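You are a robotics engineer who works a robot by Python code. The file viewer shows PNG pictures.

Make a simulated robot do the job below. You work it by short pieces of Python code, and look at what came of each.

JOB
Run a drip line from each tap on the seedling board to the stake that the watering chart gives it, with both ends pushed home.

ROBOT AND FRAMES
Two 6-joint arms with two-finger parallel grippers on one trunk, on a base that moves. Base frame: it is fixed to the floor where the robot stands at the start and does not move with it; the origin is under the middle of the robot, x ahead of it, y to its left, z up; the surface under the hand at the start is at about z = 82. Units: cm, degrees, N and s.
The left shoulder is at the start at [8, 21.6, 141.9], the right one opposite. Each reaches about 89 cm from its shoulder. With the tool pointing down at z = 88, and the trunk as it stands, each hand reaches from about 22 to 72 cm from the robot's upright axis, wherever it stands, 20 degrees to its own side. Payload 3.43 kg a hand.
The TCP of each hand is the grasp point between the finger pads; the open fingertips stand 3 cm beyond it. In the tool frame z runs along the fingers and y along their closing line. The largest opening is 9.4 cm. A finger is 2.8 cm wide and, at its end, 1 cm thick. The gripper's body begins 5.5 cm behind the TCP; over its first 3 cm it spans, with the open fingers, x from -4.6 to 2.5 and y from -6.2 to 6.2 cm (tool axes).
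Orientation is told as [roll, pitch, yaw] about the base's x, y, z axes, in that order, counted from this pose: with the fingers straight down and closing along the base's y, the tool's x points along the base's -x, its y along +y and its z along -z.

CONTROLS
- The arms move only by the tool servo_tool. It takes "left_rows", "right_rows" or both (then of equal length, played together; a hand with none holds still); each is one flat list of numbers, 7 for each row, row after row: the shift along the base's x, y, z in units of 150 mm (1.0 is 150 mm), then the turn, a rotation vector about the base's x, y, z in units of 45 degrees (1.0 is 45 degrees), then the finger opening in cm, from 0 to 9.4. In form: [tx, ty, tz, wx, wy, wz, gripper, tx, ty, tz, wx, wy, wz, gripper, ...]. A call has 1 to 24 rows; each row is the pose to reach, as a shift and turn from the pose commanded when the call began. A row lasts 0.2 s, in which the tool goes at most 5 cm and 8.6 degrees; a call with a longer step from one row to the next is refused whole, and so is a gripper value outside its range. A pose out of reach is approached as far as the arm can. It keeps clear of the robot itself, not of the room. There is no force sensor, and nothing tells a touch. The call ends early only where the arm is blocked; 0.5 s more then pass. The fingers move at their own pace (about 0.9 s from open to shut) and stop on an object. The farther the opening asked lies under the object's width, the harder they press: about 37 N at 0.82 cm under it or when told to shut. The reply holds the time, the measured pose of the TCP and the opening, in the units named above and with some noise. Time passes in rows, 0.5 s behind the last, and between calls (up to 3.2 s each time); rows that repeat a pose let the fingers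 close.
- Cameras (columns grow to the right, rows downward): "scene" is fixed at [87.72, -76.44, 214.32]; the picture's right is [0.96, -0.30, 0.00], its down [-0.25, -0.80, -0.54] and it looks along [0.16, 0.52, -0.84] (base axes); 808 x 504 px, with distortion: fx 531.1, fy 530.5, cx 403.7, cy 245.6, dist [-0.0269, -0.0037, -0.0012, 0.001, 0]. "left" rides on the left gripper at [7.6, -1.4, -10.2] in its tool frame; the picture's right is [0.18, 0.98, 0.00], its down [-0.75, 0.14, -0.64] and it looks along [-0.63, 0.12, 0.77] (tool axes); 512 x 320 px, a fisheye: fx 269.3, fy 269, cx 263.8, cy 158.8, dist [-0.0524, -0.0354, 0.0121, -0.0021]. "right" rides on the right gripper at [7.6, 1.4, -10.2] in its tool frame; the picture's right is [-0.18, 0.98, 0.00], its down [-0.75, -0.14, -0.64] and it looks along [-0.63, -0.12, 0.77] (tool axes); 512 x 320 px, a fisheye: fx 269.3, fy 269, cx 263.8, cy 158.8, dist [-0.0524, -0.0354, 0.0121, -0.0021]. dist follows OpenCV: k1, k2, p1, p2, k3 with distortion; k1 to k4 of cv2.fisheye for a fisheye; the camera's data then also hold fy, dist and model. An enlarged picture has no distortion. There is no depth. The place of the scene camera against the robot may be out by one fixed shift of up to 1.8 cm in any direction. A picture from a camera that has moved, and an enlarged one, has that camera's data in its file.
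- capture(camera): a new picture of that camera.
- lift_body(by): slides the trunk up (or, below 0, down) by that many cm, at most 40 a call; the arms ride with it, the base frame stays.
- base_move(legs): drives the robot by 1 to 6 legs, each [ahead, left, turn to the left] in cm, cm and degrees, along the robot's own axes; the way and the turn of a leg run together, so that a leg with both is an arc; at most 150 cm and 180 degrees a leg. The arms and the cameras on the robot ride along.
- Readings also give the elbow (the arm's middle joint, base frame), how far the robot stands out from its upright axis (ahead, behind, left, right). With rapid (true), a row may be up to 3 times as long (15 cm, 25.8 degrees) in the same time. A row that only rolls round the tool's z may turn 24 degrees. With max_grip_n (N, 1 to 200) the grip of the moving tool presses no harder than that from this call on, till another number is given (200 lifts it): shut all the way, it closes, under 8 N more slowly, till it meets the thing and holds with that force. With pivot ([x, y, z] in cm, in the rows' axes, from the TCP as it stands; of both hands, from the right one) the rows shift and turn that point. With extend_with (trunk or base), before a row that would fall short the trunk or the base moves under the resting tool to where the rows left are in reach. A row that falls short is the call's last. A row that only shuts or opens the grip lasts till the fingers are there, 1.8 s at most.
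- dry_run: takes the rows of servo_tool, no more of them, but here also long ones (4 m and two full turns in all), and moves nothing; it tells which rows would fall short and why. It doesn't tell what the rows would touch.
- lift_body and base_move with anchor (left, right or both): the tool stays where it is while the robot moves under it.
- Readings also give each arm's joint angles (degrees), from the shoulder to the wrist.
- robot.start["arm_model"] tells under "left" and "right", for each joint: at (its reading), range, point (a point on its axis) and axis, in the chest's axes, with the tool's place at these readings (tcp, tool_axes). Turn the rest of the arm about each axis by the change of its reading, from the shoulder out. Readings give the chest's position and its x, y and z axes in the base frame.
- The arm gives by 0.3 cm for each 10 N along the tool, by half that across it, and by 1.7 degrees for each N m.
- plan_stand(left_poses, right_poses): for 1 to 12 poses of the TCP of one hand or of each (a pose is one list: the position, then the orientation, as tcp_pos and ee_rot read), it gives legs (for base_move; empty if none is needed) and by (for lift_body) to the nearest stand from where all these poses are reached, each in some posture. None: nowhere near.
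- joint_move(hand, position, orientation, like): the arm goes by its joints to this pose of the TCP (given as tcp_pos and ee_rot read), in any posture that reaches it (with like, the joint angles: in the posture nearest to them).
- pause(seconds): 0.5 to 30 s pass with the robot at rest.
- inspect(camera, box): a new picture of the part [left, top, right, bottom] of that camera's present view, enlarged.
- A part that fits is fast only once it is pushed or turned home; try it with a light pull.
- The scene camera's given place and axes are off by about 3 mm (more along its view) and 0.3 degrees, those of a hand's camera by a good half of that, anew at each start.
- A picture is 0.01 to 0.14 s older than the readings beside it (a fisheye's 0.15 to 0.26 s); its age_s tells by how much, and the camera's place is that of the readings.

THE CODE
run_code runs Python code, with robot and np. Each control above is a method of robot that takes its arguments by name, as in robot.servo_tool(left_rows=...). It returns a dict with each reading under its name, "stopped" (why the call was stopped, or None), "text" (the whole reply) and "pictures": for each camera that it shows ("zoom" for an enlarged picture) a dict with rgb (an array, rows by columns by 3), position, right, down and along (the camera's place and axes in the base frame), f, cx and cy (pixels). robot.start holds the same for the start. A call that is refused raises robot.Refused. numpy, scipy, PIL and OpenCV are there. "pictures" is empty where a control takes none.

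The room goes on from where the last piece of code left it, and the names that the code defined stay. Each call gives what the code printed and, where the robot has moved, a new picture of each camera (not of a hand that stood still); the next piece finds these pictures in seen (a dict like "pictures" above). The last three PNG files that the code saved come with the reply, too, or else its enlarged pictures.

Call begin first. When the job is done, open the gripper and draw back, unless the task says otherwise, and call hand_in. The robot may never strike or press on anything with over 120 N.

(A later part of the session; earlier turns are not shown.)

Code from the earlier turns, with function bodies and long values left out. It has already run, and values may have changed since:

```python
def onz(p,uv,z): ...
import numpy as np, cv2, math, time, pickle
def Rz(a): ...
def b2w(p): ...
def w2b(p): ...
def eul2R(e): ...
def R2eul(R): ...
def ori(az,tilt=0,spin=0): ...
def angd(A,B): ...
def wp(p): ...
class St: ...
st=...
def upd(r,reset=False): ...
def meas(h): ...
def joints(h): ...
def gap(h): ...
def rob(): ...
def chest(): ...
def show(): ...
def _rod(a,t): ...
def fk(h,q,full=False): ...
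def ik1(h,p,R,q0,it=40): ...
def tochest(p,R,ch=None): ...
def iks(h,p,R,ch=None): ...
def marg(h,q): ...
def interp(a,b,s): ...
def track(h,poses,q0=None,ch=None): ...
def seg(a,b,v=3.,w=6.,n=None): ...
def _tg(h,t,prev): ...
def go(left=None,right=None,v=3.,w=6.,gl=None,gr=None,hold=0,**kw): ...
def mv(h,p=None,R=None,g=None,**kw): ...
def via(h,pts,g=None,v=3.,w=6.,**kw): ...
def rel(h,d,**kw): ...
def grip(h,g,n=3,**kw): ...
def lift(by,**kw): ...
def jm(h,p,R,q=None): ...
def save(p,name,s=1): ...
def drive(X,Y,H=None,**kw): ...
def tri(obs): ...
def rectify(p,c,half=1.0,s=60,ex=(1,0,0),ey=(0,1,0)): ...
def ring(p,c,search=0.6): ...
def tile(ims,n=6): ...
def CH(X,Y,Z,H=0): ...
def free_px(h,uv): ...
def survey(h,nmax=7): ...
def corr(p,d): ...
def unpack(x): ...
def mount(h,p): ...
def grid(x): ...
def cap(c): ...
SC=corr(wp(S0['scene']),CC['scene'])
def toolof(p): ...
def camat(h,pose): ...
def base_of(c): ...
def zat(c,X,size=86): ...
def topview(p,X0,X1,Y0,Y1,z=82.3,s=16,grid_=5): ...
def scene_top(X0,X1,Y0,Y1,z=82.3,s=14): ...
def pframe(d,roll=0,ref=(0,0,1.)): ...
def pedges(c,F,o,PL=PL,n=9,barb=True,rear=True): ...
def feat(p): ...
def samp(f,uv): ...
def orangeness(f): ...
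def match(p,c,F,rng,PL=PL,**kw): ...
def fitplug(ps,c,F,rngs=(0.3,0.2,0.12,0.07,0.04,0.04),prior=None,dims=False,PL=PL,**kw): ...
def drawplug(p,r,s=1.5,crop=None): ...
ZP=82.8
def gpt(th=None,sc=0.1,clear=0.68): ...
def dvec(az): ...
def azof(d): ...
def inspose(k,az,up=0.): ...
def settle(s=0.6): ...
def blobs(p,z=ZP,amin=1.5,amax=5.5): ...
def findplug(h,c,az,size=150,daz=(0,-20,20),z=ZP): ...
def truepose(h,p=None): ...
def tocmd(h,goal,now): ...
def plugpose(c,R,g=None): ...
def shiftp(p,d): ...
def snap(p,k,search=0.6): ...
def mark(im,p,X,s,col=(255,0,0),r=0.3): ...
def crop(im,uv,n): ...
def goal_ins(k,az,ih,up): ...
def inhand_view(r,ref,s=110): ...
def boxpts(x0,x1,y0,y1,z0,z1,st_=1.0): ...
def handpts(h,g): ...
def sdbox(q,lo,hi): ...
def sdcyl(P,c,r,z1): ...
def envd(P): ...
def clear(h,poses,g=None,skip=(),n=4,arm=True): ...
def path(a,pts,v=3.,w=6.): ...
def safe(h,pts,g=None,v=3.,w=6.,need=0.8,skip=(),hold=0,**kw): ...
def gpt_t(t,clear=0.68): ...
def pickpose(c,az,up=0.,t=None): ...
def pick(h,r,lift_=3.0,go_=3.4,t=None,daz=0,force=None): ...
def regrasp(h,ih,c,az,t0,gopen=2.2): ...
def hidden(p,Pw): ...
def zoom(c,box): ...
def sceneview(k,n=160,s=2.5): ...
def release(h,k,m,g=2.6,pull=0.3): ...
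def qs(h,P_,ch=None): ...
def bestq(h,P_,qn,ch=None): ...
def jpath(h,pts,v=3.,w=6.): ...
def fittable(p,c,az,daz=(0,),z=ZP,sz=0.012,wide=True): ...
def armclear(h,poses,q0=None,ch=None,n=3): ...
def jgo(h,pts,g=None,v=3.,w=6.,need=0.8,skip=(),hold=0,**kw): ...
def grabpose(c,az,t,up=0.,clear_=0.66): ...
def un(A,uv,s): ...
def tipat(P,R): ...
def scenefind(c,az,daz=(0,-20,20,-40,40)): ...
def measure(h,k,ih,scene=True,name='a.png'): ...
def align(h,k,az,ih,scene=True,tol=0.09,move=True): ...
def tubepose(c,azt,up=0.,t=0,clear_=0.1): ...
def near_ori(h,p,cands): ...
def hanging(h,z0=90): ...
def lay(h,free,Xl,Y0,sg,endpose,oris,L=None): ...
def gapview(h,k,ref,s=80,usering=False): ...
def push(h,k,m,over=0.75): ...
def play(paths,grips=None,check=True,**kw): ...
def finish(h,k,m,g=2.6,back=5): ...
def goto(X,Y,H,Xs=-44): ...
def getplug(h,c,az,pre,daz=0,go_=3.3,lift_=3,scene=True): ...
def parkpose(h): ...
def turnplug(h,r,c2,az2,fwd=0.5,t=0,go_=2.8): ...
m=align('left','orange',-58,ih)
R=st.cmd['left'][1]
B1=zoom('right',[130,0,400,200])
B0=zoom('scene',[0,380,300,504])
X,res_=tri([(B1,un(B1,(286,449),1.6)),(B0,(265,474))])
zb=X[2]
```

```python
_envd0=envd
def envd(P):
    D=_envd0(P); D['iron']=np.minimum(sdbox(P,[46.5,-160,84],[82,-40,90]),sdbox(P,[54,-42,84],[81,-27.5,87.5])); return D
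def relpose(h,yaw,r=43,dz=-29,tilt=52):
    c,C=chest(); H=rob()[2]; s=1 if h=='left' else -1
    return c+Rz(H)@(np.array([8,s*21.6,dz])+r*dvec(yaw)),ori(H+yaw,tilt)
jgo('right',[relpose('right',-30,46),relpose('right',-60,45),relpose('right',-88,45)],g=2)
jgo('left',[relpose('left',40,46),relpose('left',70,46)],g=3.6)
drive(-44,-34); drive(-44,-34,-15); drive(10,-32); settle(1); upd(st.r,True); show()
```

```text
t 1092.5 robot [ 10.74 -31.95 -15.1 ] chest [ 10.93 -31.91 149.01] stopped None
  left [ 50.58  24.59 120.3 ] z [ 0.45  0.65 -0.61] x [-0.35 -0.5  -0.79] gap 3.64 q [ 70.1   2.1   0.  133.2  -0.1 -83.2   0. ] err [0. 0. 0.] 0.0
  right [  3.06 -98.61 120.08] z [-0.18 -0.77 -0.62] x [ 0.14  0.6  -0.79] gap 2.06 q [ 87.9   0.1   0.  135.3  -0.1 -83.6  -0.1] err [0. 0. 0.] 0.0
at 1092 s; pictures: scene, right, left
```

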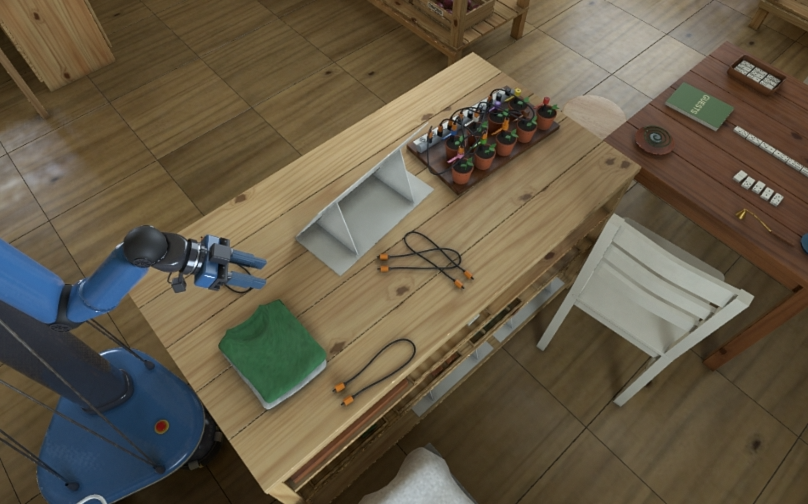

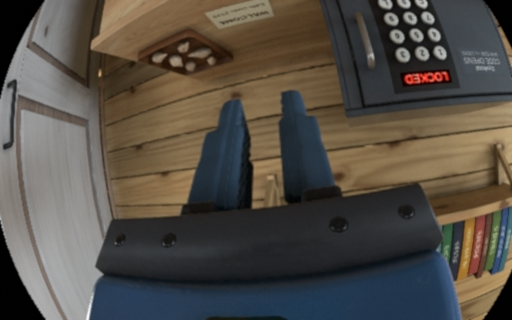

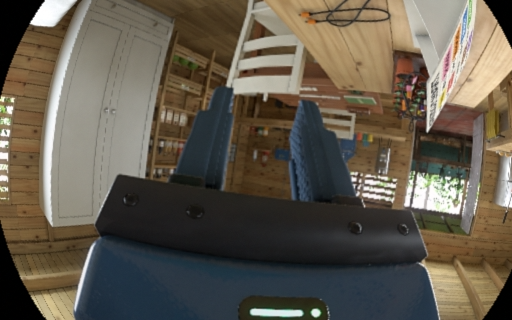

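```python
C1=cap('right')
jgo('right',[relpose('right',-70,44,-24,55)]); settle(0.5); C2=cap('right')
save(np.hstack([np.rot90(C1['rgb'],2),np.rot90(C2['rgb'],2)]),'a.png')
print(qs('right',relpose('right',-30,52,30,110)))
jgo('right',[relpose('right',-35,46,-22,58),relpose('right',-25,54,0,85),relpose('right',-25,52,32,115)]); show(); print(b2w(st.r['right_elbow']))
```

```text
[[30, 70, 121, 0, -81, 0]]
Traceback (most recent call last):
  File "code123", line 6, in <module>
    jgo('right',[relpose('right',-35,46,-22,58),relpose('right',-25,54,0,85),relpose('right',-25,52,32,115)]); show(); print(b2w(st.r['right_elbow']))
    ~~~^^^^^^^^^^^^^^^^^^^^^^^^^^^^^^^^^^^^^^^^^^^^^^^^^^^^^^^^^^^^^^^^^^^^^^^^^^^^^^^^^^^^^^^^^^^^^^^^^^^^^^
  File "code105", line 9, in play
    if not t[0]: raise RuntimeError('IK fails for %s at row %d of %d q=%s'%(h,t[1],n,t[2]))
                 ^^^^^^^^^^^^^^^^^^^^^^^^^^^^^^^^^^^^^^^^^^^^^^^^^^^^^^^^^^^^^^^^^^^^^^^^^^
RuntimeError: IK fails for right at row 1 of 30 q=[ 63.29   2.16 142.5    0.1  -89.91  -0.06]
at 1094 s; pictures: scene, right, a.png
```

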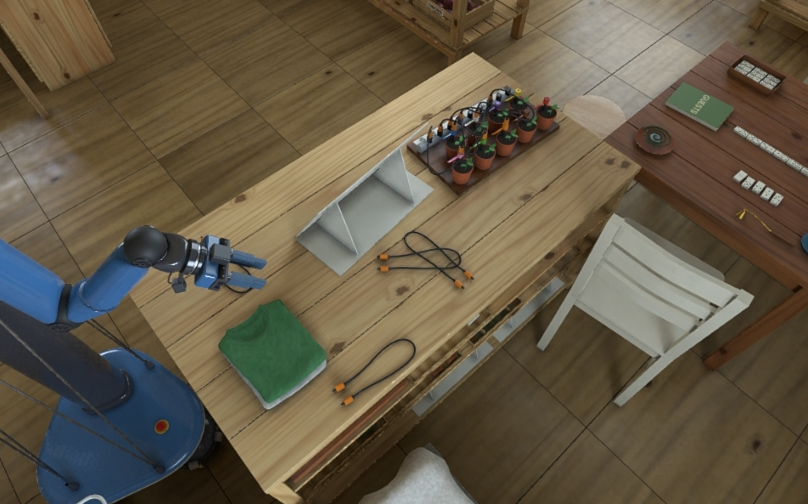

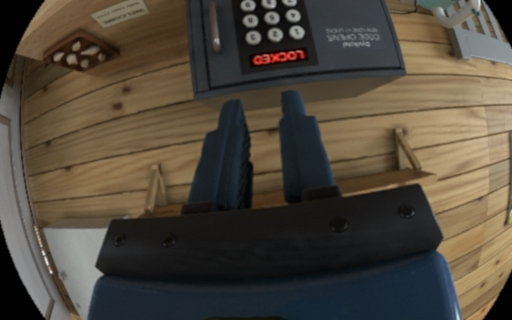

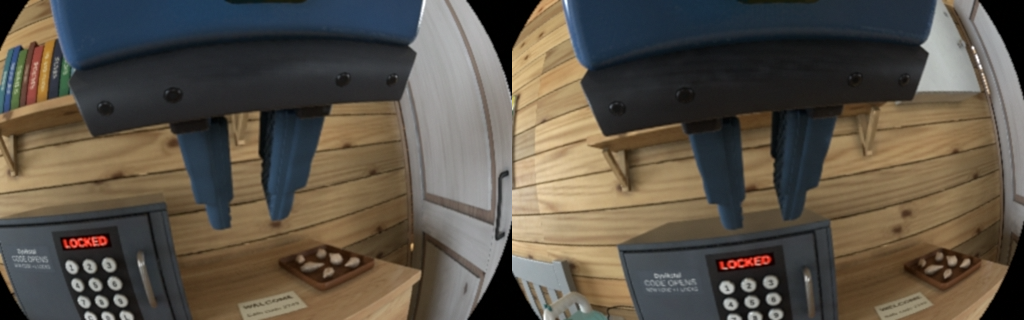

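```python
import inspect as _ins, types
names=[k for k,v in globals().items() if isinstance(v,types.FunctionType)]
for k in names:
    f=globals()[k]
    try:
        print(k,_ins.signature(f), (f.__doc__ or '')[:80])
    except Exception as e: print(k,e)
show()
print(envd if 'envd' in globals() else None)
```

```text
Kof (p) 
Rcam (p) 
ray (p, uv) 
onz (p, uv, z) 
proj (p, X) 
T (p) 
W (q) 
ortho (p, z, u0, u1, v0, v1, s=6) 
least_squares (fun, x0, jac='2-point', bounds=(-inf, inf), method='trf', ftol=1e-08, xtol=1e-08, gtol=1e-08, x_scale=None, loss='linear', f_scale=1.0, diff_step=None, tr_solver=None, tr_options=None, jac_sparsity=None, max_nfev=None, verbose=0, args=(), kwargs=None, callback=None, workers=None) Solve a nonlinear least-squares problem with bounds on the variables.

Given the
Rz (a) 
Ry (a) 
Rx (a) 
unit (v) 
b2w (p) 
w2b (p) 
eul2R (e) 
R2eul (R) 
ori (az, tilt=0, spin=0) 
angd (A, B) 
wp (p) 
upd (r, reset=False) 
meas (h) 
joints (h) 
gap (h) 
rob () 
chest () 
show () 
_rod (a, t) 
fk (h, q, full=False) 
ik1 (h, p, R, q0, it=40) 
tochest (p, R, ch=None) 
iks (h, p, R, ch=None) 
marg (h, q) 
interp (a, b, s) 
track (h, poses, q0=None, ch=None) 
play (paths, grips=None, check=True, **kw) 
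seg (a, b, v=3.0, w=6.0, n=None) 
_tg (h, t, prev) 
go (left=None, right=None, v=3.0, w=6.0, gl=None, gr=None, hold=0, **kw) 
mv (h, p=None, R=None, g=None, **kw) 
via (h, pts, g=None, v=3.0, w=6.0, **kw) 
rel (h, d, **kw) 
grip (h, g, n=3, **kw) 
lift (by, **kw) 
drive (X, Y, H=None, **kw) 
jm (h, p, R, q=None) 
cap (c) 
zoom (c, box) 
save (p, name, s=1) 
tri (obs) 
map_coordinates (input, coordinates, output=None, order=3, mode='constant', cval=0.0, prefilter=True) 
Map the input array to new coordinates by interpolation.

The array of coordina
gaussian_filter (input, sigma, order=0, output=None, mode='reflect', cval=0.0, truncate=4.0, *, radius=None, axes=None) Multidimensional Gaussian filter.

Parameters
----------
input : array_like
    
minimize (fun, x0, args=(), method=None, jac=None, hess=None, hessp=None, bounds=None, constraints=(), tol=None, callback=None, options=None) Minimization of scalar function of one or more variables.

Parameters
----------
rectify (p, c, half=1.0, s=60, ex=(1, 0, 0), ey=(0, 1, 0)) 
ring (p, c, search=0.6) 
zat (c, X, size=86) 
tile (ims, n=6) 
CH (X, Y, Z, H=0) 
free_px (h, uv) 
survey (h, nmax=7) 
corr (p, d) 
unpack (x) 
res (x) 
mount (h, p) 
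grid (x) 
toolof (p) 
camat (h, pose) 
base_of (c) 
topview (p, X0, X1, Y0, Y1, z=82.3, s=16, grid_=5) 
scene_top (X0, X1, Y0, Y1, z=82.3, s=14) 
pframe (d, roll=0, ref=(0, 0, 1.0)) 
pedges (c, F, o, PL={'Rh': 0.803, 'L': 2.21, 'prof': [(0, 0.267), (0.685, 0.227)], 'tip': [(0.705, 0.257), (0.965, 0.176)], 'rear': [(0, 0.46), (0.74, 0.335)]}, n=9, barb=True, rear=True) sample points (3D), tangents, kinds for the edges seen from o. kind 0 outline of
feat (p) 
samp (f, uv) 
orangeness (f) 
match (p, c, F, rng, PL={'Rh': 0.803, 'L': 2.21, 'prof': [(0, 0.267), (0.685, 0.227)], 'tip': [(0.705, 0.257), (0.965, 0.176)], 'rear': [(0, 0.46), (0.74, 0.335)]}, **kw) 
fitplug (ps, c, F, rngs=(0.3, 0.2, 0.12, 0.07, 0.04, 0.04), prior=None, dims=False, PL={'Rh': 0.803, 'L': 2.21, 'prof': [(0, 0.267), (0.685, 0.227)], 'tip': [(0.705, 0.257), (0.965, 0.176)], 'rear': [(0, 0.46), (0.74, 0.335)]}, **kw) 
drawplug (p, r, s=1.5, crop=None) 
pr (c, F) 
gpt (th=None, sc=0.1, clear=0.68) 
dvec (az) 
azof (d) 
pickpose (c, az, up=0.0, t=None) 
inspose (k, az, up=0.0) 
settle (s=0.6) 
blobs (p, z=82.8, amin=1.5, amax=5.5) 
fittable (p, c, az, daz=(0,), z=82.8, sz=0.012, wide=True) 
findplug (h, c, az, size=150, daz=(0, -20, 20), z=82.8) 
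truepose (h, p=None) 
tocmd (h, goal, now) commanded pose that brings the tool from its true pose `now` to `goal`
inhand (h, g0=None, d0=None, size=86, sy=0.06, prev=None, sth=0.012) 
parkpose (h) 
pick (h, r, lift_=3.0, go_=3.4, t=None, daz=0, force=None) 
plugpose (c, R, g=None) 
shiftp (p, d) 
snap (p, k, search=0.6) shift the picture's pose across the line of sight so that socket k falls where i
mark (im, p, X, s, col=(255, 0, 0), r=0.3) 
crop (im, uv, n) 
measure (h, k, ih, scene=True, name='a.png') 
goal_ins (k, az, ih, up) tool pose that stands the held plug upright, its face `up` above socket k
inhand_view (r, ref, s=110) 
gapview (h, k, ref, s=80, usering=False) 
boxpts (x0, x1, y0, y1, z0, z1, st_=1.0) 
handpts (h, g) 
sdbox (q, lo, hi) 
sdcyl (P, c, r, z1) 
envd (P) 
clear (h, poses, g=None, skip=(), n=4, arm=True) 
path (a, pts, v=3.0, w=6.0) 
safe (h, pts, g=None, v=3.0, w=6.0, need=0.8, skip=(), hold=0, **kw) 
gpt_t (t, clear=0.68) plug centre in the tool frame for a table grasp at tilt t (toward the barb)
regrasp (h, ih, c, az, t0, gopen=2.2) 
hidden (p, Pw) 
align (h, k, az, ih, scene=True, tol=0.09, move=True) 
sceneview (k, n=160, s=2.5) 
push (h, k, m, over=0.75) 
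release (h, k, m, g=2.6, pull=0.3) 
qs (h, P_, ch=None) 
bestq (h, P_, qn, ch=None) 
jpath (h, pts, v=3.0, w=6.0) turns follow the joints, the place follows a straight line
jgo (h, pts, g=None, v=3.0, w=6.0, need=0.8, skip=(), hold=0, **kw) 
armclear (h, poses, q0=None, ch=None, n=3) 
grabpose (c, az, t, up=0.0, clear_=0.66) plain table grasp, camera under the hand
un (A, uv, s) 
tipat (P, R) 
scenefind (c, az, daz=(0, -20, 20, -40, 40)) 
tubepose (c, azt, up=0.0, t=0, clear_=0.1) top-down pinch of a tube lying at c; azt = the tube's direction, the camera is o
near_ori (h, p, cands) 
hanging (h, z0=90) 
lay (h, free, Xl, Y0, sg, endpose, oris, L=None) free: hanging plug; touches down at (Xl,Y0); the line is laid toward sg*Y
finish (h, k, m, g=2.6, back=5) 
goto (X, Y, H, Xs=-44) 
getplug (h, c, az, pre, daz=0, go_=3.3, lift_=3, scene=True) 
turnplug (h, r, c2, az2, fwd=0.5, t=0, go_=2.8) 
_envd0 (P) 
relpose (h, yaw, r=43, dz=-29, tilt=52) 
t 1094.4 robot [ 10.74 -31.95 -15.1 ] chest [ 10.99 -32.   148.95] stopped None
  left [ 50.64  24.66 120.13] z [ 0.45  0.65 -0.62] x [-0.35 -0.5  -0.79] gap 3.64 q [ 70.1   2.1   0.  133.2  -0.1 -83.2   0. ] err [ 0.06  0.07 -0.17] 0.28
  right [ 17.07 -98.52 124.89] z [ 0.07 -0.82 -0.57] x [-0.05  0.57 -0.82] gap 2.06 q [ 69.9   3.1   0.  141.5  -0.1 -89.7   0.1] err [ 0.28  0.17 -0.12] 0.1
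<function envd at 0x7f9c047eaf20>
at 1094 s; pictures: none, as the robot has not moved
```

```python
import dis
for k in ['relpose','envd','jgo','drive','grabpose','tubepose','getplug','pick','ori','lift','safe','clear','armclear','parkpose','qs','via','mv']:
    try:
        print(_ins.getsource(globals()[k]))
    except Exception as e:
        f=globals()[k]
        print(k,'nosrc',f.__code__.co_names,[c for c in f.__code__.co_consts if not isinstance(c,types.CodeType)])
S=cap('scene'); save(S,'a.png',1.5)
Rr=cap('right'); save(Rr,'b.png',1.5)
Ll=cap('left'); save(Ll,'c.png',1.5)
```

```text
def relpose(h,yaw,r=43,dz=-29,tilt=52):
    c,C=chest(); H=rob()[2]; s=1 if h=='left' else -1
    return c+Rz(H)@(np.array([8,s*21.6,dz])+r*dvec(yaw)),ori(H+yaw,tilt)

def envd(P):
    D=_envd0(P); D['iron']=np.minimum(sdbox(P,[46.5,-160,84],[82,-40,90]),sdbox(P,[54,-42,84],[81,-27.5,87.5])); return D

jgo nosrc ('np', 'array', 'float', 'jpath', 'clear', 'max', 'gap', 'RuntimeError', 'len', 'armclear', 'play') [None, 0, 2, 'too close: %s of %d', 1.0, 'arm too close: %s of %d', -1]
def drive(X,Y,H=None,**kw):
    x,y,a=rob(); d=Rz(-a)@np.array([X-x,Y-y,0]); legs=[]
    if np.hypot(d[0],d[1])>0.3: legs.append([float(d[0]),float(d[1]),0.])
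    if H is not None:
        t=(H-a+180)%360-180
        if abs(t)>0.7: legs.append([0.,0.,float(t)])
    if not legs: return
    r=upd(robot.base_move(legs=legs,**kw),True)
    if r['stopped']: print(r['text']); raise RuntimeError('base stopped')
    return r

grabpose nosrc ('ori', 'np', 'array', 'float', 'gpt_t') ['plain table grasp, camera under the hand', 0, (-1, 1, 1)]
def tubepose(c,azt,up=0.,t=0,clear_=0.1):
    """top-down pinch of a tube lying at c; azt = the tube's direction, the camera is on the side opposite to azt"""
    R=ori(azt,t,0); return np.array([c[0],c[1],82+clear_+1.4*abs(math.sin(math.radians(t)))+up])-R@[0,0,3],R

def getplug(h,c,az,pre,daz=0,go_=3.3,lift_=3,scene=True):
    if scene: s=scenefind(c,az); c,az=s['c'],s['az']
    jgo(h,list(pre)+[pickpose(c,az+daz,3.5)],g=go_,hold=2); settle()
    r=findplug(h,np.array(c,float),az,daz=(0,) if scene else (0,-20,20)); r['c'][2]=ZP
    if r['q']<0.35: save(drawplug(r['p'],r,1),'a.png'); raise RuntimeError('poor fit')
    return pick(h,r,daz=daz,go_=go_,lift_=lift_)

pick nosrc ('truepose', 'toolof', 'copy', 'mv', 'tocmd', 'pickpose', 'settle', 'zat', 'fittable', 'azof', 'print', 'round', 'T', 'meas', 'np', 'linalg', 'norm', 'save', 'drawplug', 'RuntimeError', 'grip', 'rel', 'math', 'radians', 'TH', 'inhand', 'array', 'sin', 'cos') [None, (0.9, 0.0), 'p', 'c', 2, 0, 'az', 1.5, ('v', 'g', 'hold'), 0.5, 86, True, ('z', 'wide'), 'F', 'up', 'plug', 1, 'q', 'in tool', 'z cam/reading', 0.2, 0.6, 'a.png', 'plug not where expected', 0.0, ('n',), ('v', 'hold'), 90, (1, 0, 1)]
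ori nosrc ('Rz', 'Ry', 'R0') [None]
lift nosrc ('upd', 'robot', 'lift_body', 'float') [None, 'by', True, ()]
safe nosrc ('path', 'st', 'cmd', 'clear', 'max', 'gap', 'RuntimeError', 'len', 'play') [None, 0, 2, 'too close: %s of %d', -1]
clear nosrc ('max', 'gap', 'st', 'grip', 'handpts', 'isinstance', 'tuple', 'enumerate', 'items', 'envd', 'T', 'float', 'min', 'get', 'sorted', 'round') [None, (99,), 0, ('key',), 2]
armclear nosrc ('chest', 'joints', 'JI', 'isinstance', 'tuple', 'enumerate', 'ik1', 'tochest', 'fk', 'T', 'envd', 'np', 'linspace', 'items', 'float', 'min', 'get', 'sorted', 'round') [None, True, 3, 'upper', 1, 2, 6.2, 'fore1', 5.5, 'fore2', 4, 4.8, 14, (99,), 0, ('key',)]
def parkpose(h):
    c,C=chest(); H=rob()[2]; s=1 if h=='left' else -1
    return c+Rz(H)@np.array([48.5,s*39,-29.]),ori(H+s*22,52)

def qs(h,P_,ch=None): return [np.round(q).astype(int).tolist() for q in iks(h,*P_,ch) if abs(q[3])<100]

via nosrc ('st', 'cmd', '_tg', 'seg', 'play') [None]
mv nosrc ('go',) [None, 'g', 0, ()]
at 1094 s; pictures: a.png, b.png, c.png
```

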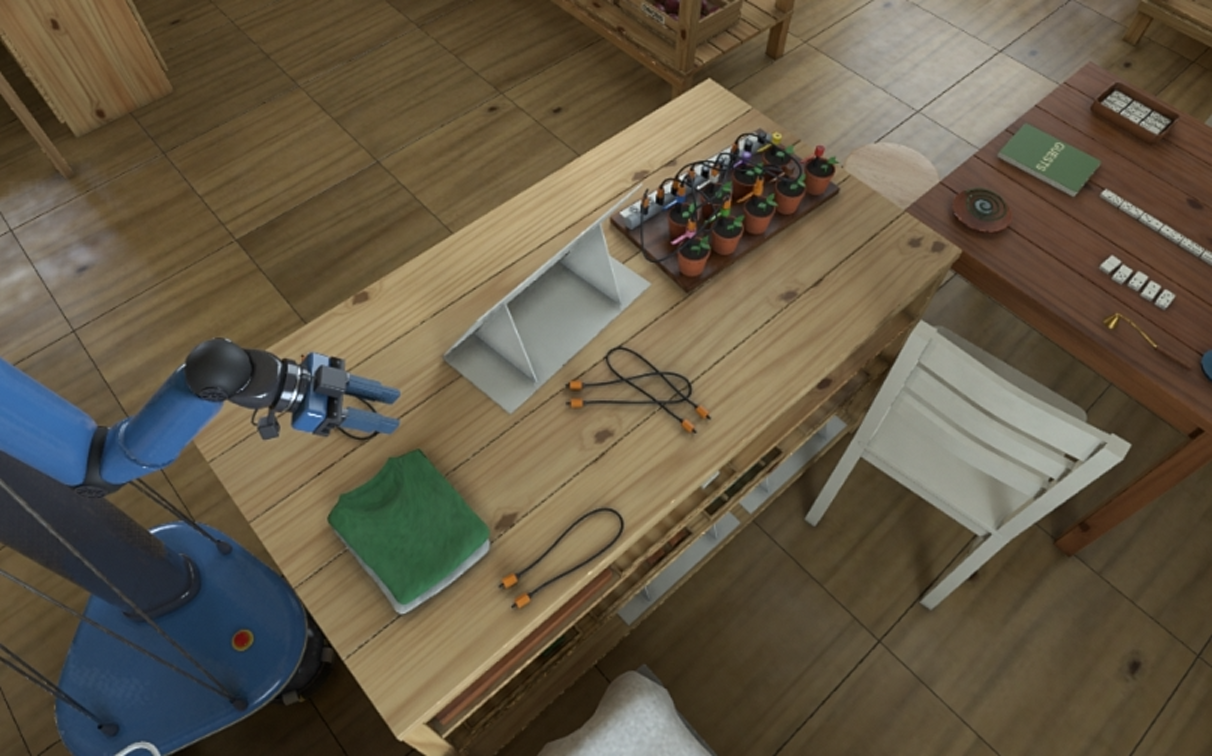

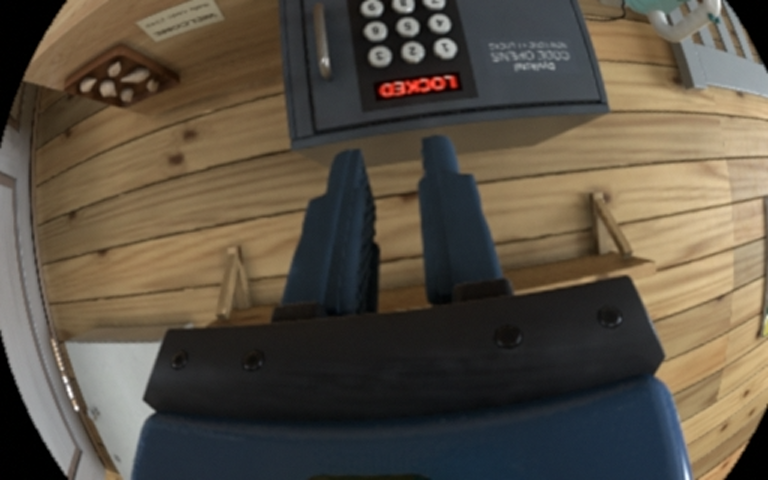

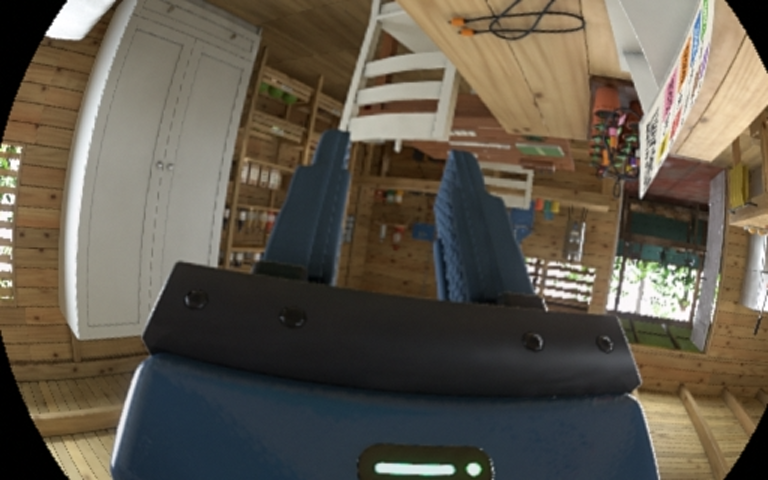

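```python
h='right'
cands=[[(-50,47,-27,55),(-30,52,-20,62),(-25,56,0,85),(-25,52,32,115)],
       [(-55,45,-26,55),(-35,50,-22,62),(-25,57,0,85),(-25,52,32,115)]]
for cnd in cands:
    pts=[relpose(h,*w) for w in cnd]
    print([ (np.round(p[0]).tolist(), qs(h,p)) for p in pts])
    try:
        P=jpath(h,pts)
        print(len(P), clear(h,P), armclear(h,P))
        print('minY',min(p[0][1] for p in P))
    except Exception as e: print('ERR',e)
```

```text
[([33.0, -98.0, 122.0], [[50, 3, 134, 0, -82, 0]]), ([50.0, -92.0, 129.0], [[30, 14, 130, 0, -83, 0]]), ([56.0, -91.0, 149.0], [[25, 34, 130, 0, -79, 0]]), ([53.0, -88.0, 181.0], [[25, 71, 120, 0, -75, 0]])]
31 [('finger', 'iron', 31.12, 5), ('cam', 'iron', 33.9, 6), ('body', 'iron', 35.03, 5), ('cam', 'table', 89.79, 12)] [('upper', 'iron', 27.7, 16), ('fore1', 'iron', 28.4, 16), ('fore2', 'iron', 31.12, 12)]
minY -98.49737566496768
[([28.0, -97.0, 123.0], [[55, 2, 138, 0, -85, 0]]), ([45.0, -93.0, 127.0], [[35, 9, 133, 0, -80, 0]]), ([57.0, -92.0, 149.0], [[25, 35, 128, 0, -78, 0]]), ([53.0, -88.0, 181.0], [[25, 71, 120, 0, -75, 0]])]
30 [('finger', 'iron', 32.95, 6), ('cam', 'iron', 34.01, 9), ('body', 'iron', 36.66, 6), ('cam', 'table', 89.64, 9)] [('upper', 'iron', 27.85, 15), ('fore1', 'iron', 28.55, 15), ('fore2', 'iron', 31.7, 9)]
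minY -98.32484118233896
at 1094 s; pictures: none, as the robot has not moved
```

```python
jgo('right',[relpose('right',*w) for w in [(-55,45,-26,55),(-35,50,-22,62),(-25,57,0,85)]])
settle(); show()
```

```text
t 1099.2 robot [ 10.74 -31.95 -15.1 ] chest [ 10.99 -32.   148.95] stopped None
  left [ 50.65  24.66 120.13] z [ 0.45  0.65 -0.62] x [-0.35 -0.5  -0.79] gap 3.64 q [ 70.1   2.1   0.  133.2  -0.1 -83.2   0. ] err [ 0.08  0.07 -0.17] 0.28
  right [ 56.51 -91.57 148.83] z [ 0.76 -0.64 -0.09] x [-0.07  0.06 -1.  ] gap 2.06 q [ 25.3  34.9   0.  128.5   0.2 -78.3   0.1] err [-0.17  0.09 -0.12] 0.23
at 1099 s; pictures: scene, right
```

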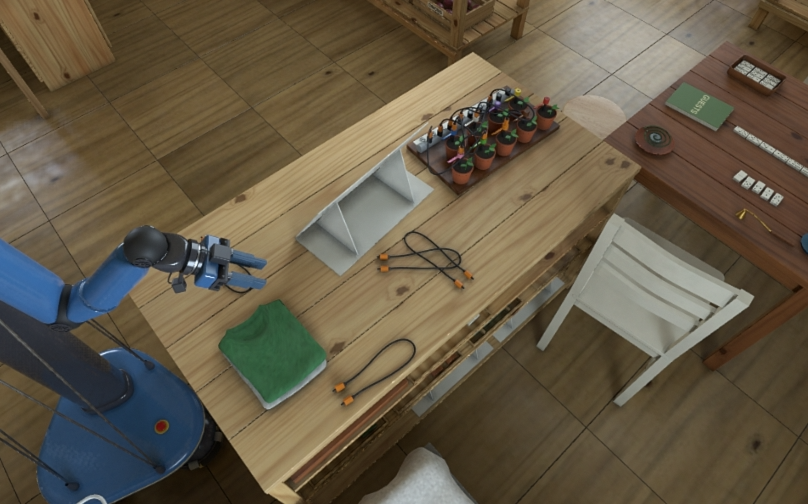

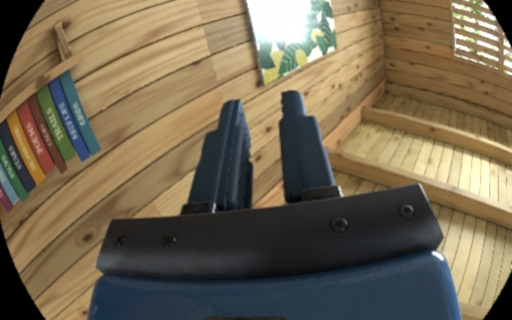

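```python
jgo('right',[relpose('right',-25,52,32,115)])
settle(); show(); print(st.r.get('right_elbow') if 'right_elbow' in st.r else [k for k in st.r.keys()])
print(robot.__class__, [ (k,v) for k,v in st.r.items() if k not in ('pictures','text')])
im=scene_top(20,80,0,95,s=9); 
print(type(im))
save(im,'a.png') if not hasattr(im,'save') else im.save('a.png')
```

```text
t 1102.5 robot [ 10.74 -31.95 -15.1 ] chest [ 10.98 -31.99 148.94] stopped None
  left [ 50.62  24.66 120.14] z [ 0.45  0.65 -0.61] x [-0.35 -0.5  -0.79] gap 3.64 q [ 70.1   2.1   0.  133.2  -0.1 -83.2   0. ] err [ 0.04  0.07 -0.16] 0.21
  right [ 52.98 -88.57 180.9 ] z [ 0.69 -0.58  0.42] x [ 0.32 -0.27 -0.91] gap 2.06 q [ 25.4  70.2   0.  119.7   0.3 -74.8   0. ] err [ 0.12 -0.14 -0.05] 0.22
[-23.6, -48.12, 140.31]
<class '__main__.Robot'> [('stopped', None), ('clock', 1102.5), ('left_tcp_pos', [73.98, -15.03, 120.14]), ('left_ee_rot', [0.2, -52.1, -10.3]), ('left_finger_gap', 3.64), ('left_joint angles', [70.1, 2.1, 0.0, 133.2, -0.1, -83.2, 0.0]), ('left_elbow', [33.49, -7.68, 112.94]), ('right_tcp_pos', [-27.99, -64.31, 180.9]), ('right_ee_rot', [-179.8, -64.9, 74.5]), ('right_finger_gap', 2.06), ('right_joint angles', [25.4, 70.2, 0.0, 119.7, 0.3, -74.8, 0.0]), ('right_elbow', [-23.6, -48.12, 140.31]), ('trunk travel left (down, up)', [-82.1, 1.9]), ('robot x, y, heading', [5.91, -2.34, -80.5]), ('stands out', [59.0, 39.5, 68.9, 47.1]), ('chest position', [5.97, -2.57, 148.94]), ('chest axes', [[0.1681, -0.9858, -0.0001], [0.9858, 0.1681, 0.0], [0.0, -0.0001, 1.0]])]
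<class 'numpy.ndarray'>
at 1102 s; pictures: scene, right, a.png
```

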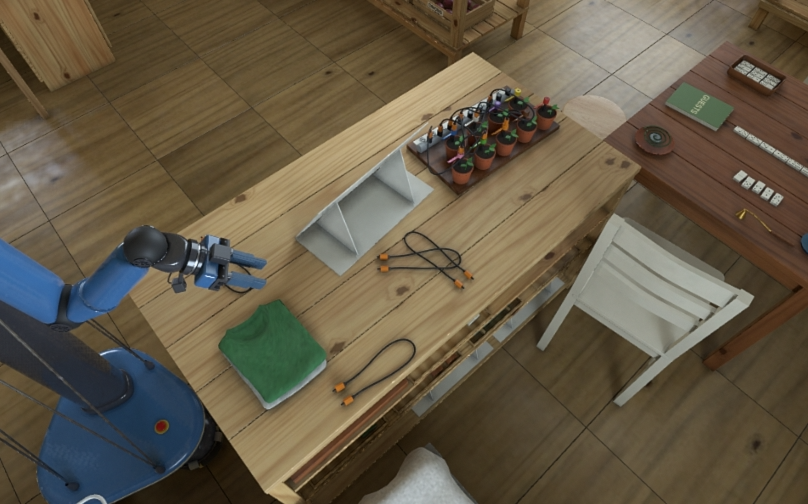

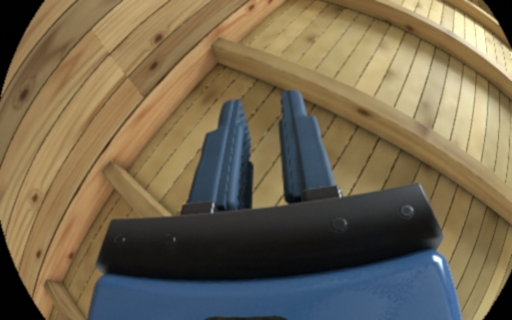

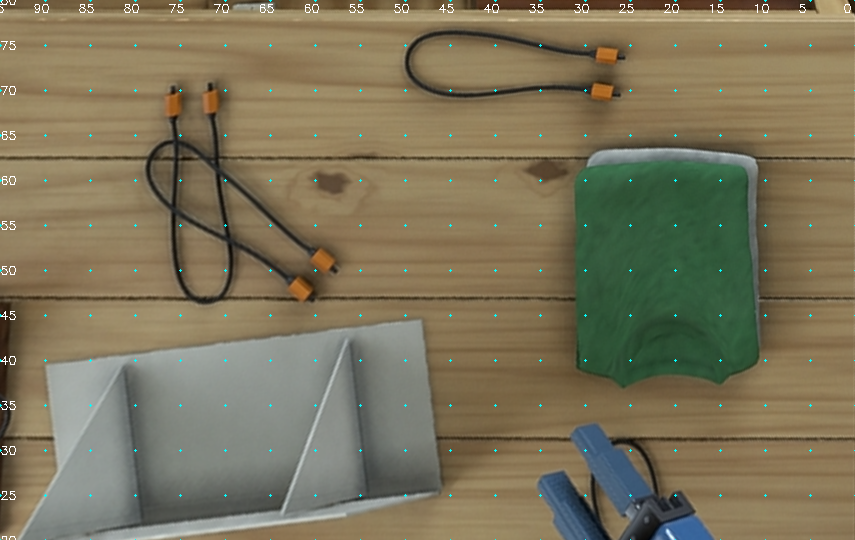

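```python
print(CH(25,-28.5,115,-15))
for Yb in (-32,-30,-28.5):
  for Z in (110,115,120,125):
    ch=CH(25,Yb,Z,-15)
    out=[]
    for nm,P_ in [('F30',grabpose([51.3,59,ZP],75,30)),('F45',grabpose([51.3,59,ZP],75,45)),('F55',grabpose([51.3,59,ZP],75,55)),('rake55',tubepose([56,73.5],78,0,55)),('rake65',tubepose([56,73.5],78,0,65)),('pinch55',tubepose([57,70],78,0,55))]:
        q=qs('left',P_,ch)
        out.append((nm,q[0][:3]+[q[0][4]] if q else None))
    print(Yb,Z,out)
```

```text
(array([ 25. , -28.5, 115. ]), array([[ 0.97,  0.26,  0.  ],
       [-0.26,  0.97, -0.  ],
       [-0.  ,  0.  ,  1.  ]]))
-32 110 [('F30', [96, 56, 60, -86]), ('F45', [96, 45, 76, -76]), ('F55', [96, 38, 82, -66]), ('rake55', None), ('rake65', None), ('pinch55', [92, 63, 32, -41])]
-32 115 [('F30', [96, 53, 57, -80]), ('F45', [96, 41, 73, -69]), ('F55', [96, 35, 78, -59]), ('rake55', None), ('rake65', None), ('pinch55', None)]
-32 120 [('F30', [96, 51, 51, -72]), ('F45', [96, 39, 67, -62]), ('F55', [96, 33, 72, -51]), ('rake55', None), ('rake65', None), ('pinch55', None)]
-32 125 [('F30', [96, 51, 43, -64]), ('F45', [96, 38, 60, -54]), ('F55', [96, 33, 64, -43]), ('rake55', None), ('rake65', None), ('pinch55', None)]
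-30 110 [('F30', [95, 52, 68, -90]), ('F45', [96, 41, 82, -79]), ('F55', [96, 35, 87, -68]), ('rake55', None), ('rake65', [93, 60, 33, -28]), ('pinch55', [92, 57, 46, -48])]
-30 115 [('F30', [95, 49, 65, -84]), ('F45', [96, 38, 79, -72]), ('F55', [96, 32, 83, -61]), ('rake55', None), ('rake65', None), ('pinch55', [92, 56, 38, -40])]
-30 120 [('F30', [95, 46, 60, -77]), ('F45', [96, 36, 74, -65]), ('F55', [96, 30, 78, -53]), ('rake55', None), ('rake65', None), ('pinch55', [92, 60, 22, -27])]
-30 125 [('F30', [95, 45, 53, -69]), ('F45', [96, 34, 67, -57]), ('F55', [96, 29, 71, -45]), ('rake55', None), ('rake65', None), ('pinch55', None)]
-28.5 110 [('F30', [95, 50, 73, -92]), ('F45', [96, 39, 86, -81]), ('F55', [96, 33, 91, -70]), ('rake55', [93, 63, 34, -42]), ('rake65', [93, 55, 43, -33]), ('pinch55', [91, 53, 54, -52])]
-28.5 115 [('F30', [95, 46, 70, -86]), ('F45', [96, 36, 83, -74]), ('F55', [96, 30, 87, -63]), ('rake55', [93, 66, 18, -29]), ('rake65', [93, 56, 32, -23]), ('pinch55', [91, 52, 47, -44])]
-28.5 120 [('F30', [95, 43, 66, -79]), ('F45', [96, 33, 78, -66]), ('F55', [96, 28, 82, -55]), ('rake55', None), ('rake65', None), ('pinch55', [91, 52, 37, -34])]
-28.5 125 [('F30', [95, 42, 59, -72]), ('F45', [96, 31, 72, -59]), ('F55', [96, 26, 75, -47]), ('rake55', None), ('rake65', None), ('pinch55', None)]
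at 1102 s; pictures: none, as the robot has not moved
```

```python
drive(23,-32); settle(); show()
z=zoom('scene',[20,304,340,504]); save(z,'a.png',1)
```

```text
t 1105.4 robot [ 23.62 -32.   -15.1 ] chest [ 23.48 -32.03 148.86] stopped None
  left [ 63.05  24.61 120.15] z [ 0.45  0.65 -0.62] x [-0.35 -0.5  -0.79] gap 3.64 q [ 70.1   2.1   0.  133.2  -0.1 -83.2   0. ] err [-0.2   0.12 -0.03] 0.0
  right [ 65.36 -88.59 180.65] z [ 0.69 -0.58  0.42] x [ 0.32 -0.27 -0.91] gap 2.06 q [ 25.4  70.2   0.  119.7   0.3 -74.8   0. ] err [ 0.04  0.04 -0.08] 0.14
at 1105 s; pictures: scene, right, left, a.png
```

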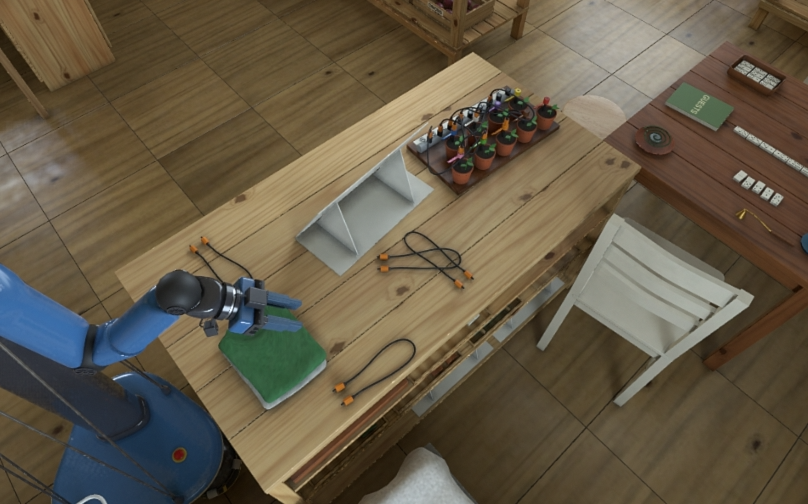

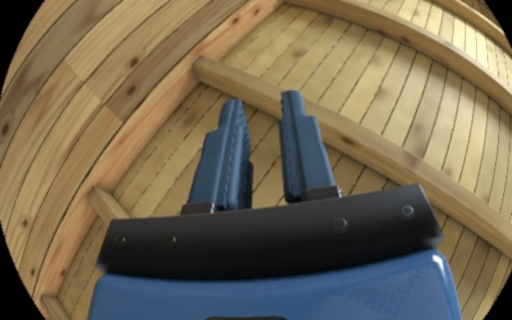

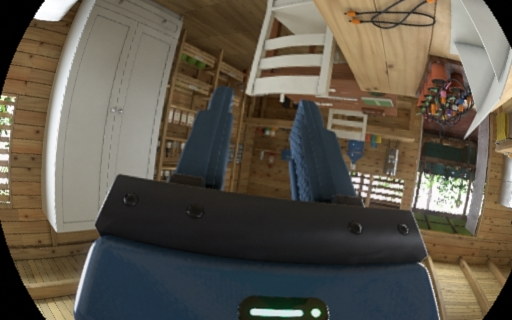

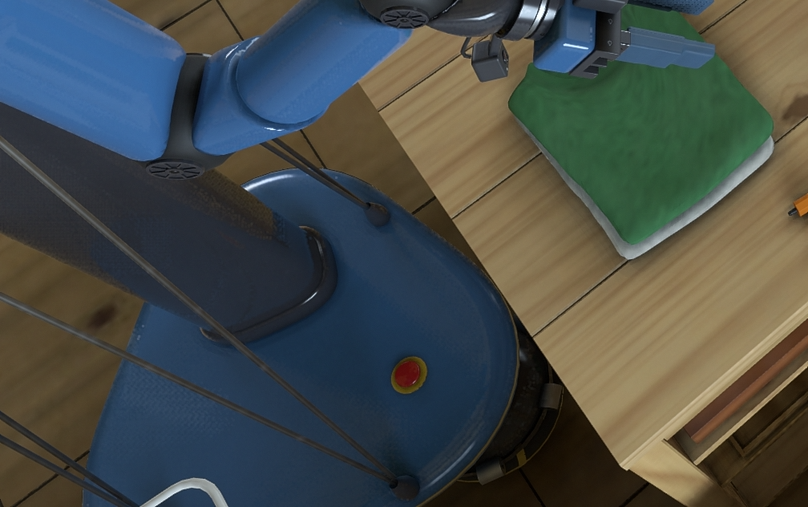

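```python
print(np.round(SC['position'],1) if isinstance(SC,dict) else SC)
for nm,uv in [('strut1',(378,213)),('strut2',(405,487)),('colfoot',(330,270)),('edgeL',(400,200)),('edgeL2',(480,270)),('corner',(517,340)),('back-left',(300,170)),('wheel',(560,395)),('estop',(410,375)),('side',(90,440))]:
    print(nm,[np.round(onz(z,uv,zz)[:2],1).tolist() for zz in (10,25,35,45)])
print('table edge',[np.round(onz(z,uv,82)[:2],1).tolist() for uv in [(400,140),(530,335),(625,465)]])
```

```text
[111.3  11.9 214.6]
strut1 [[3.2, -14.7], [11.1, -12.7], [16.4, -11.4], [21.7, -10.1]]
strut2 [[41.5, -31.0], [46.6, -27.9], [50.0, -25.8], [53.4, -23.7]]
colfoot [[6.3, -24.6], [14.0, -21.9], [19.1, -20.1], [24.3, -18.3]]
edgeL [[3.6, -11.0], [11.5, -9.4], [16.8, -8.2], [22.0, -7.1]]
edgeL2 [[21.8, -7.2], [28.4, -5.8], [32.7, -4.9], [37.1, -4.0]]
corner [[34.7, -8.5], [40.3, -7.0], [44.0, -6.0], [47.8, -5.0]]
back-left [[-11.6, -20.7], [-2.6, -18.3], [3.4, -16.7], [9.4, -15.1]]
wheel [[45.7, -7.8], [50.5, -6.4], [53.7, -5.4], [56.9, -4.5]]
estop [[28.4, -23.0], [34.5, -20.4], [38.5, -18.7], [42.6, -17.0]]
side [[5.5, -61.9], [13.3, -56.5], [18.5, -52.9], [23.6, -49.3]]
table edge [[35.7, 0.2], [62.1, -0.1], [78.0, 0.3]]
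at 1105 s; pictures: none, as the robot has not moved
```

```python
drive(24.8,-28.7); settle(); show()
s1=scenefind([51.3,59,ZP],-130); print(s1['c'],s1['az'],s1['q'])
s2=scenefind([48,61.5,ZP],-130); print(s2['c'],s2['az'],s2['q'])
```

```text
t 1107.5 robot [ 24.68 -28.9  -15.  ] chest [ 24.44 -28.77 148.96] stopped None
  left [ 64.21  27.78 120.21] z [ 0.45  0.65 -0.62] x [-0.35 -0.5  -0.79] gap 3.64 q [ 70.    2.1   0.  133.2  -0.1 -83.2   0. ] err [-0.2  -0.69  0.24] 0.24
  right [ 66.42 -85.45 180.85] z [ 0.69 -0.58  0.43] x [ 0.33 -0.27 -0.9 ] gap 2.06 q [ 25.4  70.2   0.  119.7   0.4 -74.8   0. ] err [-0.37 -1.   -0.06] 0.18
scene plug [51.4  59.04 82.8 ] -128.9 dz 0.0 q 0.85
[51.4  59.04 82.8 ] -128.87670841919305 0.8540126504653631
scene plug [48.22 61.53 82.8 ] -130.1 dz 0.03 q 0.74
[48.22 61.53 82.8 ] -130.07745809662697 0.7407951201734589
at 1107 s; pictures: scene, right, left, 1226_zoom.png, 1227_zoom.png
```

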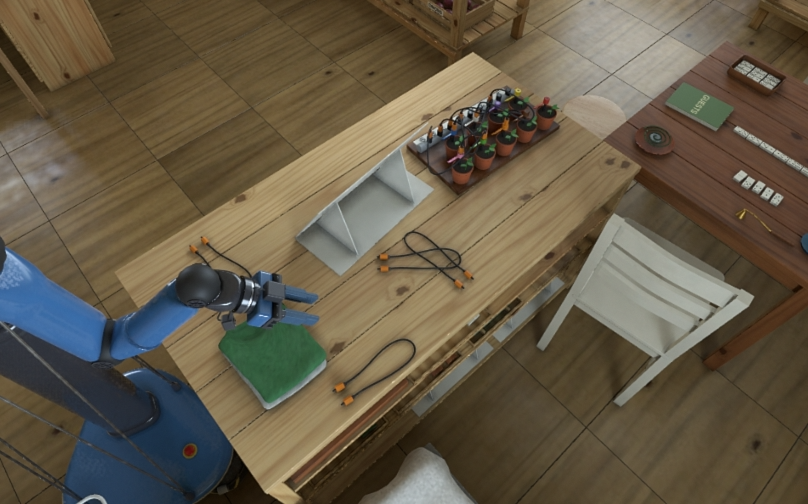

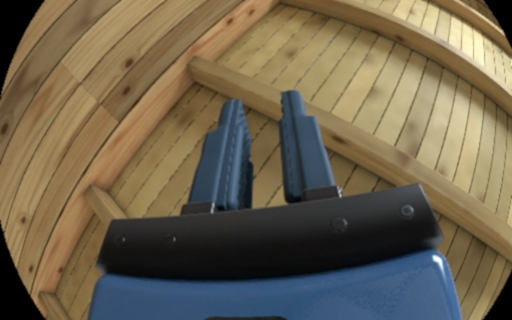

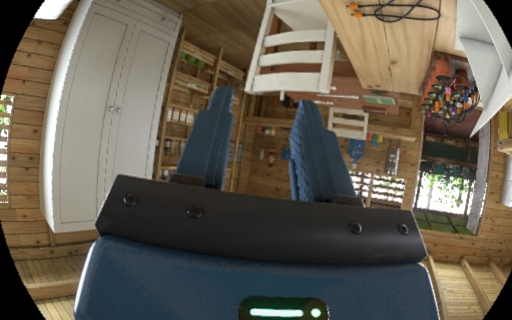

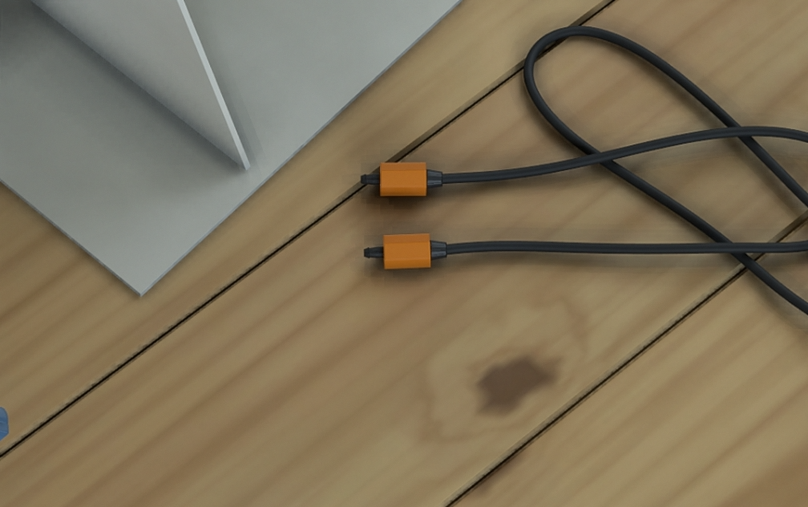

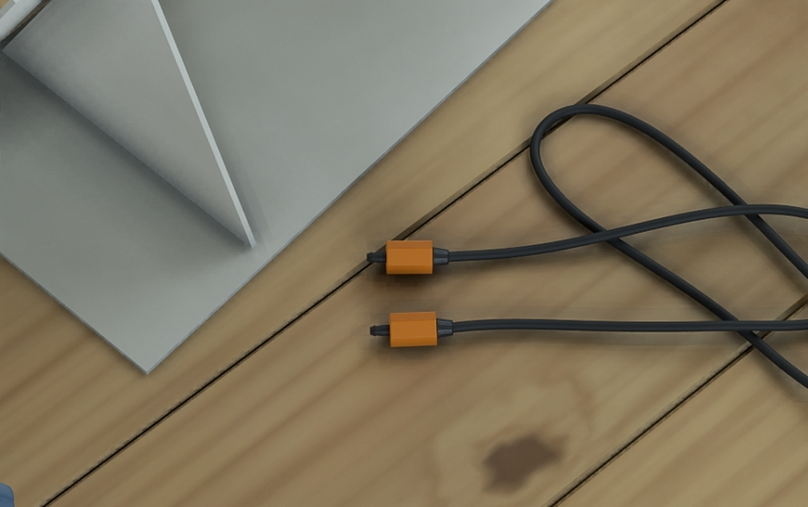

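```python
upd(st.r,True)
c0,C0=chest(); ch114=(c0+[0,0,114-c0[2]],C0)
for p,R in [([58,48,104],ori(72,62)),([58,50,108],ori(72,65)),([58,52,108],ori(72,65))]:
    P_=(np.array(p,float),R); q=qs('left',P_,ch114)
    print(p,q,armclear('left',[P_],ch=ch114),clear('left',[P_]))
for az in (55,65,75):
  for t in (30,40):
    P_=grabpose(s1['c'],az,t); q=qs('left',P_,ch114)
    print(az,t,q,armclear('left',[P_],ch=ch114),clear('left',[P_],g=3))
for X in (54,57):
  for t in (55,60,65):
    P_=tubepose([X,72.6],78,0,t); q=qs('left',P_,ch114)
    print(X,t,q,armclear('left',[P_],ch=ch114) if q else '',clear('left',[P_],g=1))
# right arm when lowered
pr_,Rr_=meas('right')[:2]
print(armclear('right',[(pr_+[0,0,114-c0[2]],Rr_)],ch=ch114))
```

```text
[58, 48, 104] [[85, 37, 114, -2, -90, 1]] [('upper', 'shirt', -5.73, 0), ('fore1', 'shirt', -5.03, 0), ('upper', 'table', -0.73, 0)] [('body', 'chart', 7.67, 0), ('finger', 'chart', 9.25, 0), ('cam', 'shirt', 12.8, 0), ('cam', 'chart', 15.32, 0)]
[58, 50, 108] [[86, 43, 111, -1, -89, 0]] [('upper', 'shirt', -3.32, 0), ('fore1', 'shirt', -2.62, 0), ('upper', 'table', 1.68, 0)] [('body', 'chart', 7.05, 0), ('finger', 'chart', 8.63, 0), ('cam', 'chart', 13.68, 0), ('cam', 'shirt', 16.43, 0)]
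[58, 52, 108] [[87, 44, 107, 0, -86, 0]] [('upper', 'shirt', -2.5, 0), ('fore1', 'shirt', -1.8, 0), ('upper', 'table', 2.5, 0)] [('body', 'chart', 6.43, 0), ('finger', 'chart', 8.23, 0), ('cam', 'chart', 12.23, 0), ('cam', 'shirt', 17.08, 0)]
55 30 [[98, 49, 65, 14, -88, -25]] [('fore2', 'chart', -4.73, 0), ('upper', 'shirt', 0.09, 0), ('fore1', 'shirt', 0.79, 0)] [('body', 'chart', -3.01, 0), ('cam', 'chart', -0.8, 0), ('finger', 'table', 0.14, 0), ('finger', 'chart', 2.18, 0)]
55 40 [[100, 43, 74, 19, -82, -27]] [('fore2', 'chart', -3.73, 0), ('upper', 'shirt', -3.35, 0), ('fore1', 'shirt', -2.65, 0)] [('body', 'chart', -3.49, 0), ('finger', 'table', 0.14, 0), ('cam', 'chart', 0.15, 0), ('finger', 'chart', 1.33, 0)]
65 30 [[96, 48, 68, 8, -87, -15]] [('fore2', 'chart', -2.93, 0), ('upper', 'shirt', -0.61, 0), ('fore1', 'shirt', 0.09, 0)] [('body', 'chart', -1.82, 0), ('finger', 'table', 0.14, 0), ('cam', 'chart', 0.93, 0), ('finger', 'chart', 2.57, 0)]
65 40 [[97, 41, 78, 11, -80, -15]] [('upper', 'shirt', -4.13, 0), ('fore1', 'shirt', -3.43, 0), ('fore2', 'chart', -2.19, 0)] [('body', 'chart', -1.93, 0), ('finger', 'table', 0.14, 0), ('cam', 'chart', 1.72, 0), ('finger', 'chart', 1.89, 0)]
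75 30 [[95, 47, 69, 2, -87, -4]] [('fore2', 'chart', -1.06, 0), ('upper', 'shirt', -0.95, 0), ('fore1', 'shirt', -0.25, 0)] [('body', 'chart', -0.37, 0), ('finger', 'table', 0.14, 0), ('cam', 'chart', 3.09, 0), ('finger', 'chart', 3.11, 0)]
75 40 [[95, 40, 79, 3, -79, -4]] [('upper', 'shirt', -4.49, 0), ('fore1', 'shirt', -3.79, 0), ('fore2', 'shirt', -1.34, 0)] [('body', 'chart', -0.7, 0), ('finger', 'table', 0.14, 0), ('finger', 'chart', 2.63, 0), ('cam', 'chart', 3.62, 0)]
54 55 [[94, 59, 34, 1, -38, -2]] [('fore2', 'chart', -0.7, 0), ('fore1', 'shirt', 3.15, 0), ('fore2', 'shirt', 3.85, 0)] [('finger', 'table', 0.1, 0), ('cam', 'table', 0.48, 0), ('body', 'chart', 0.59, 0), ('body', 'table', 4.07, 0)]
54 60 [[94, 55, 39, 2, -34, -2]] [('fore2', 'chart', -0.72, 0), ('fore1', 'shirt', 0.99, 0), ('fore2', 'shirt', 1.69, 0)] [('cam', 'table', -1.04, 0), ('finger', 'table', 0.1, 0), ('body', 'chart', 0.16, 0), ('body', 'table', 3.4, 0)]
54 65 [[94, 52, 42, 2, -29, -2]] [('fore2', 'chart', -0.69, 0), ('fore1', 'shirt', -0.69, 0), ('fore2', 'shirt', 0.01, 0)] [('cam', 'table', -2.56, 0), ('body', 'chart', -0.21, 0), ('finger', 'table', 0.1, 0), ('body', 'table', 2.7, 0)]
57 55 [[92, 62, 28, -2, -35, 3]] [('fore2', 'chart', 1.94, 0), ('fore1', 'shirt', 4.38, 0), ('fore2', 'shirt', 5.08, 0)] [('finger', 'table', 0.1, 0), ('cam', 'table', 0.48, 0), ('body', 'chart', 3.57, 0), ('body', 'table', 4.07, 0)]
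57 60 [[92, 58, 34, -2, -32, 3]] [('fore1', 'shirt', 1.92, 0), ('fore2', 'chart', 1.96, 0), ('fore2', 'shirt', 2.62, 0)] [('cam', 'table', -1.04, 0), ('finger', 'table', 0.1, 0), ('body', 'chart', 3.14, 0), ('body', 'table', 3.4, 0)]
57 65 [[92, 54, 37, -3, -27, 3]] [('fore1', 'shirt', 0.12, 0), ('fore2', 'shirt', 0.82, 0), ('fore2', 'chart', 1.97, 0)] [('cam', 'table', -2.56, 0), ('finger', 'table', 0.1, 0), ('body', 'table', 2.7, 0), ('body', 'chart', 2.77, 0)]
[('upper', 'iron', 9.03, 0), ('fore1', 'iron', 9.73, 0), ('fore2', 'iron', 21.07, 0)]
at 1107 s; pictures: none, as the robot has not moved
```

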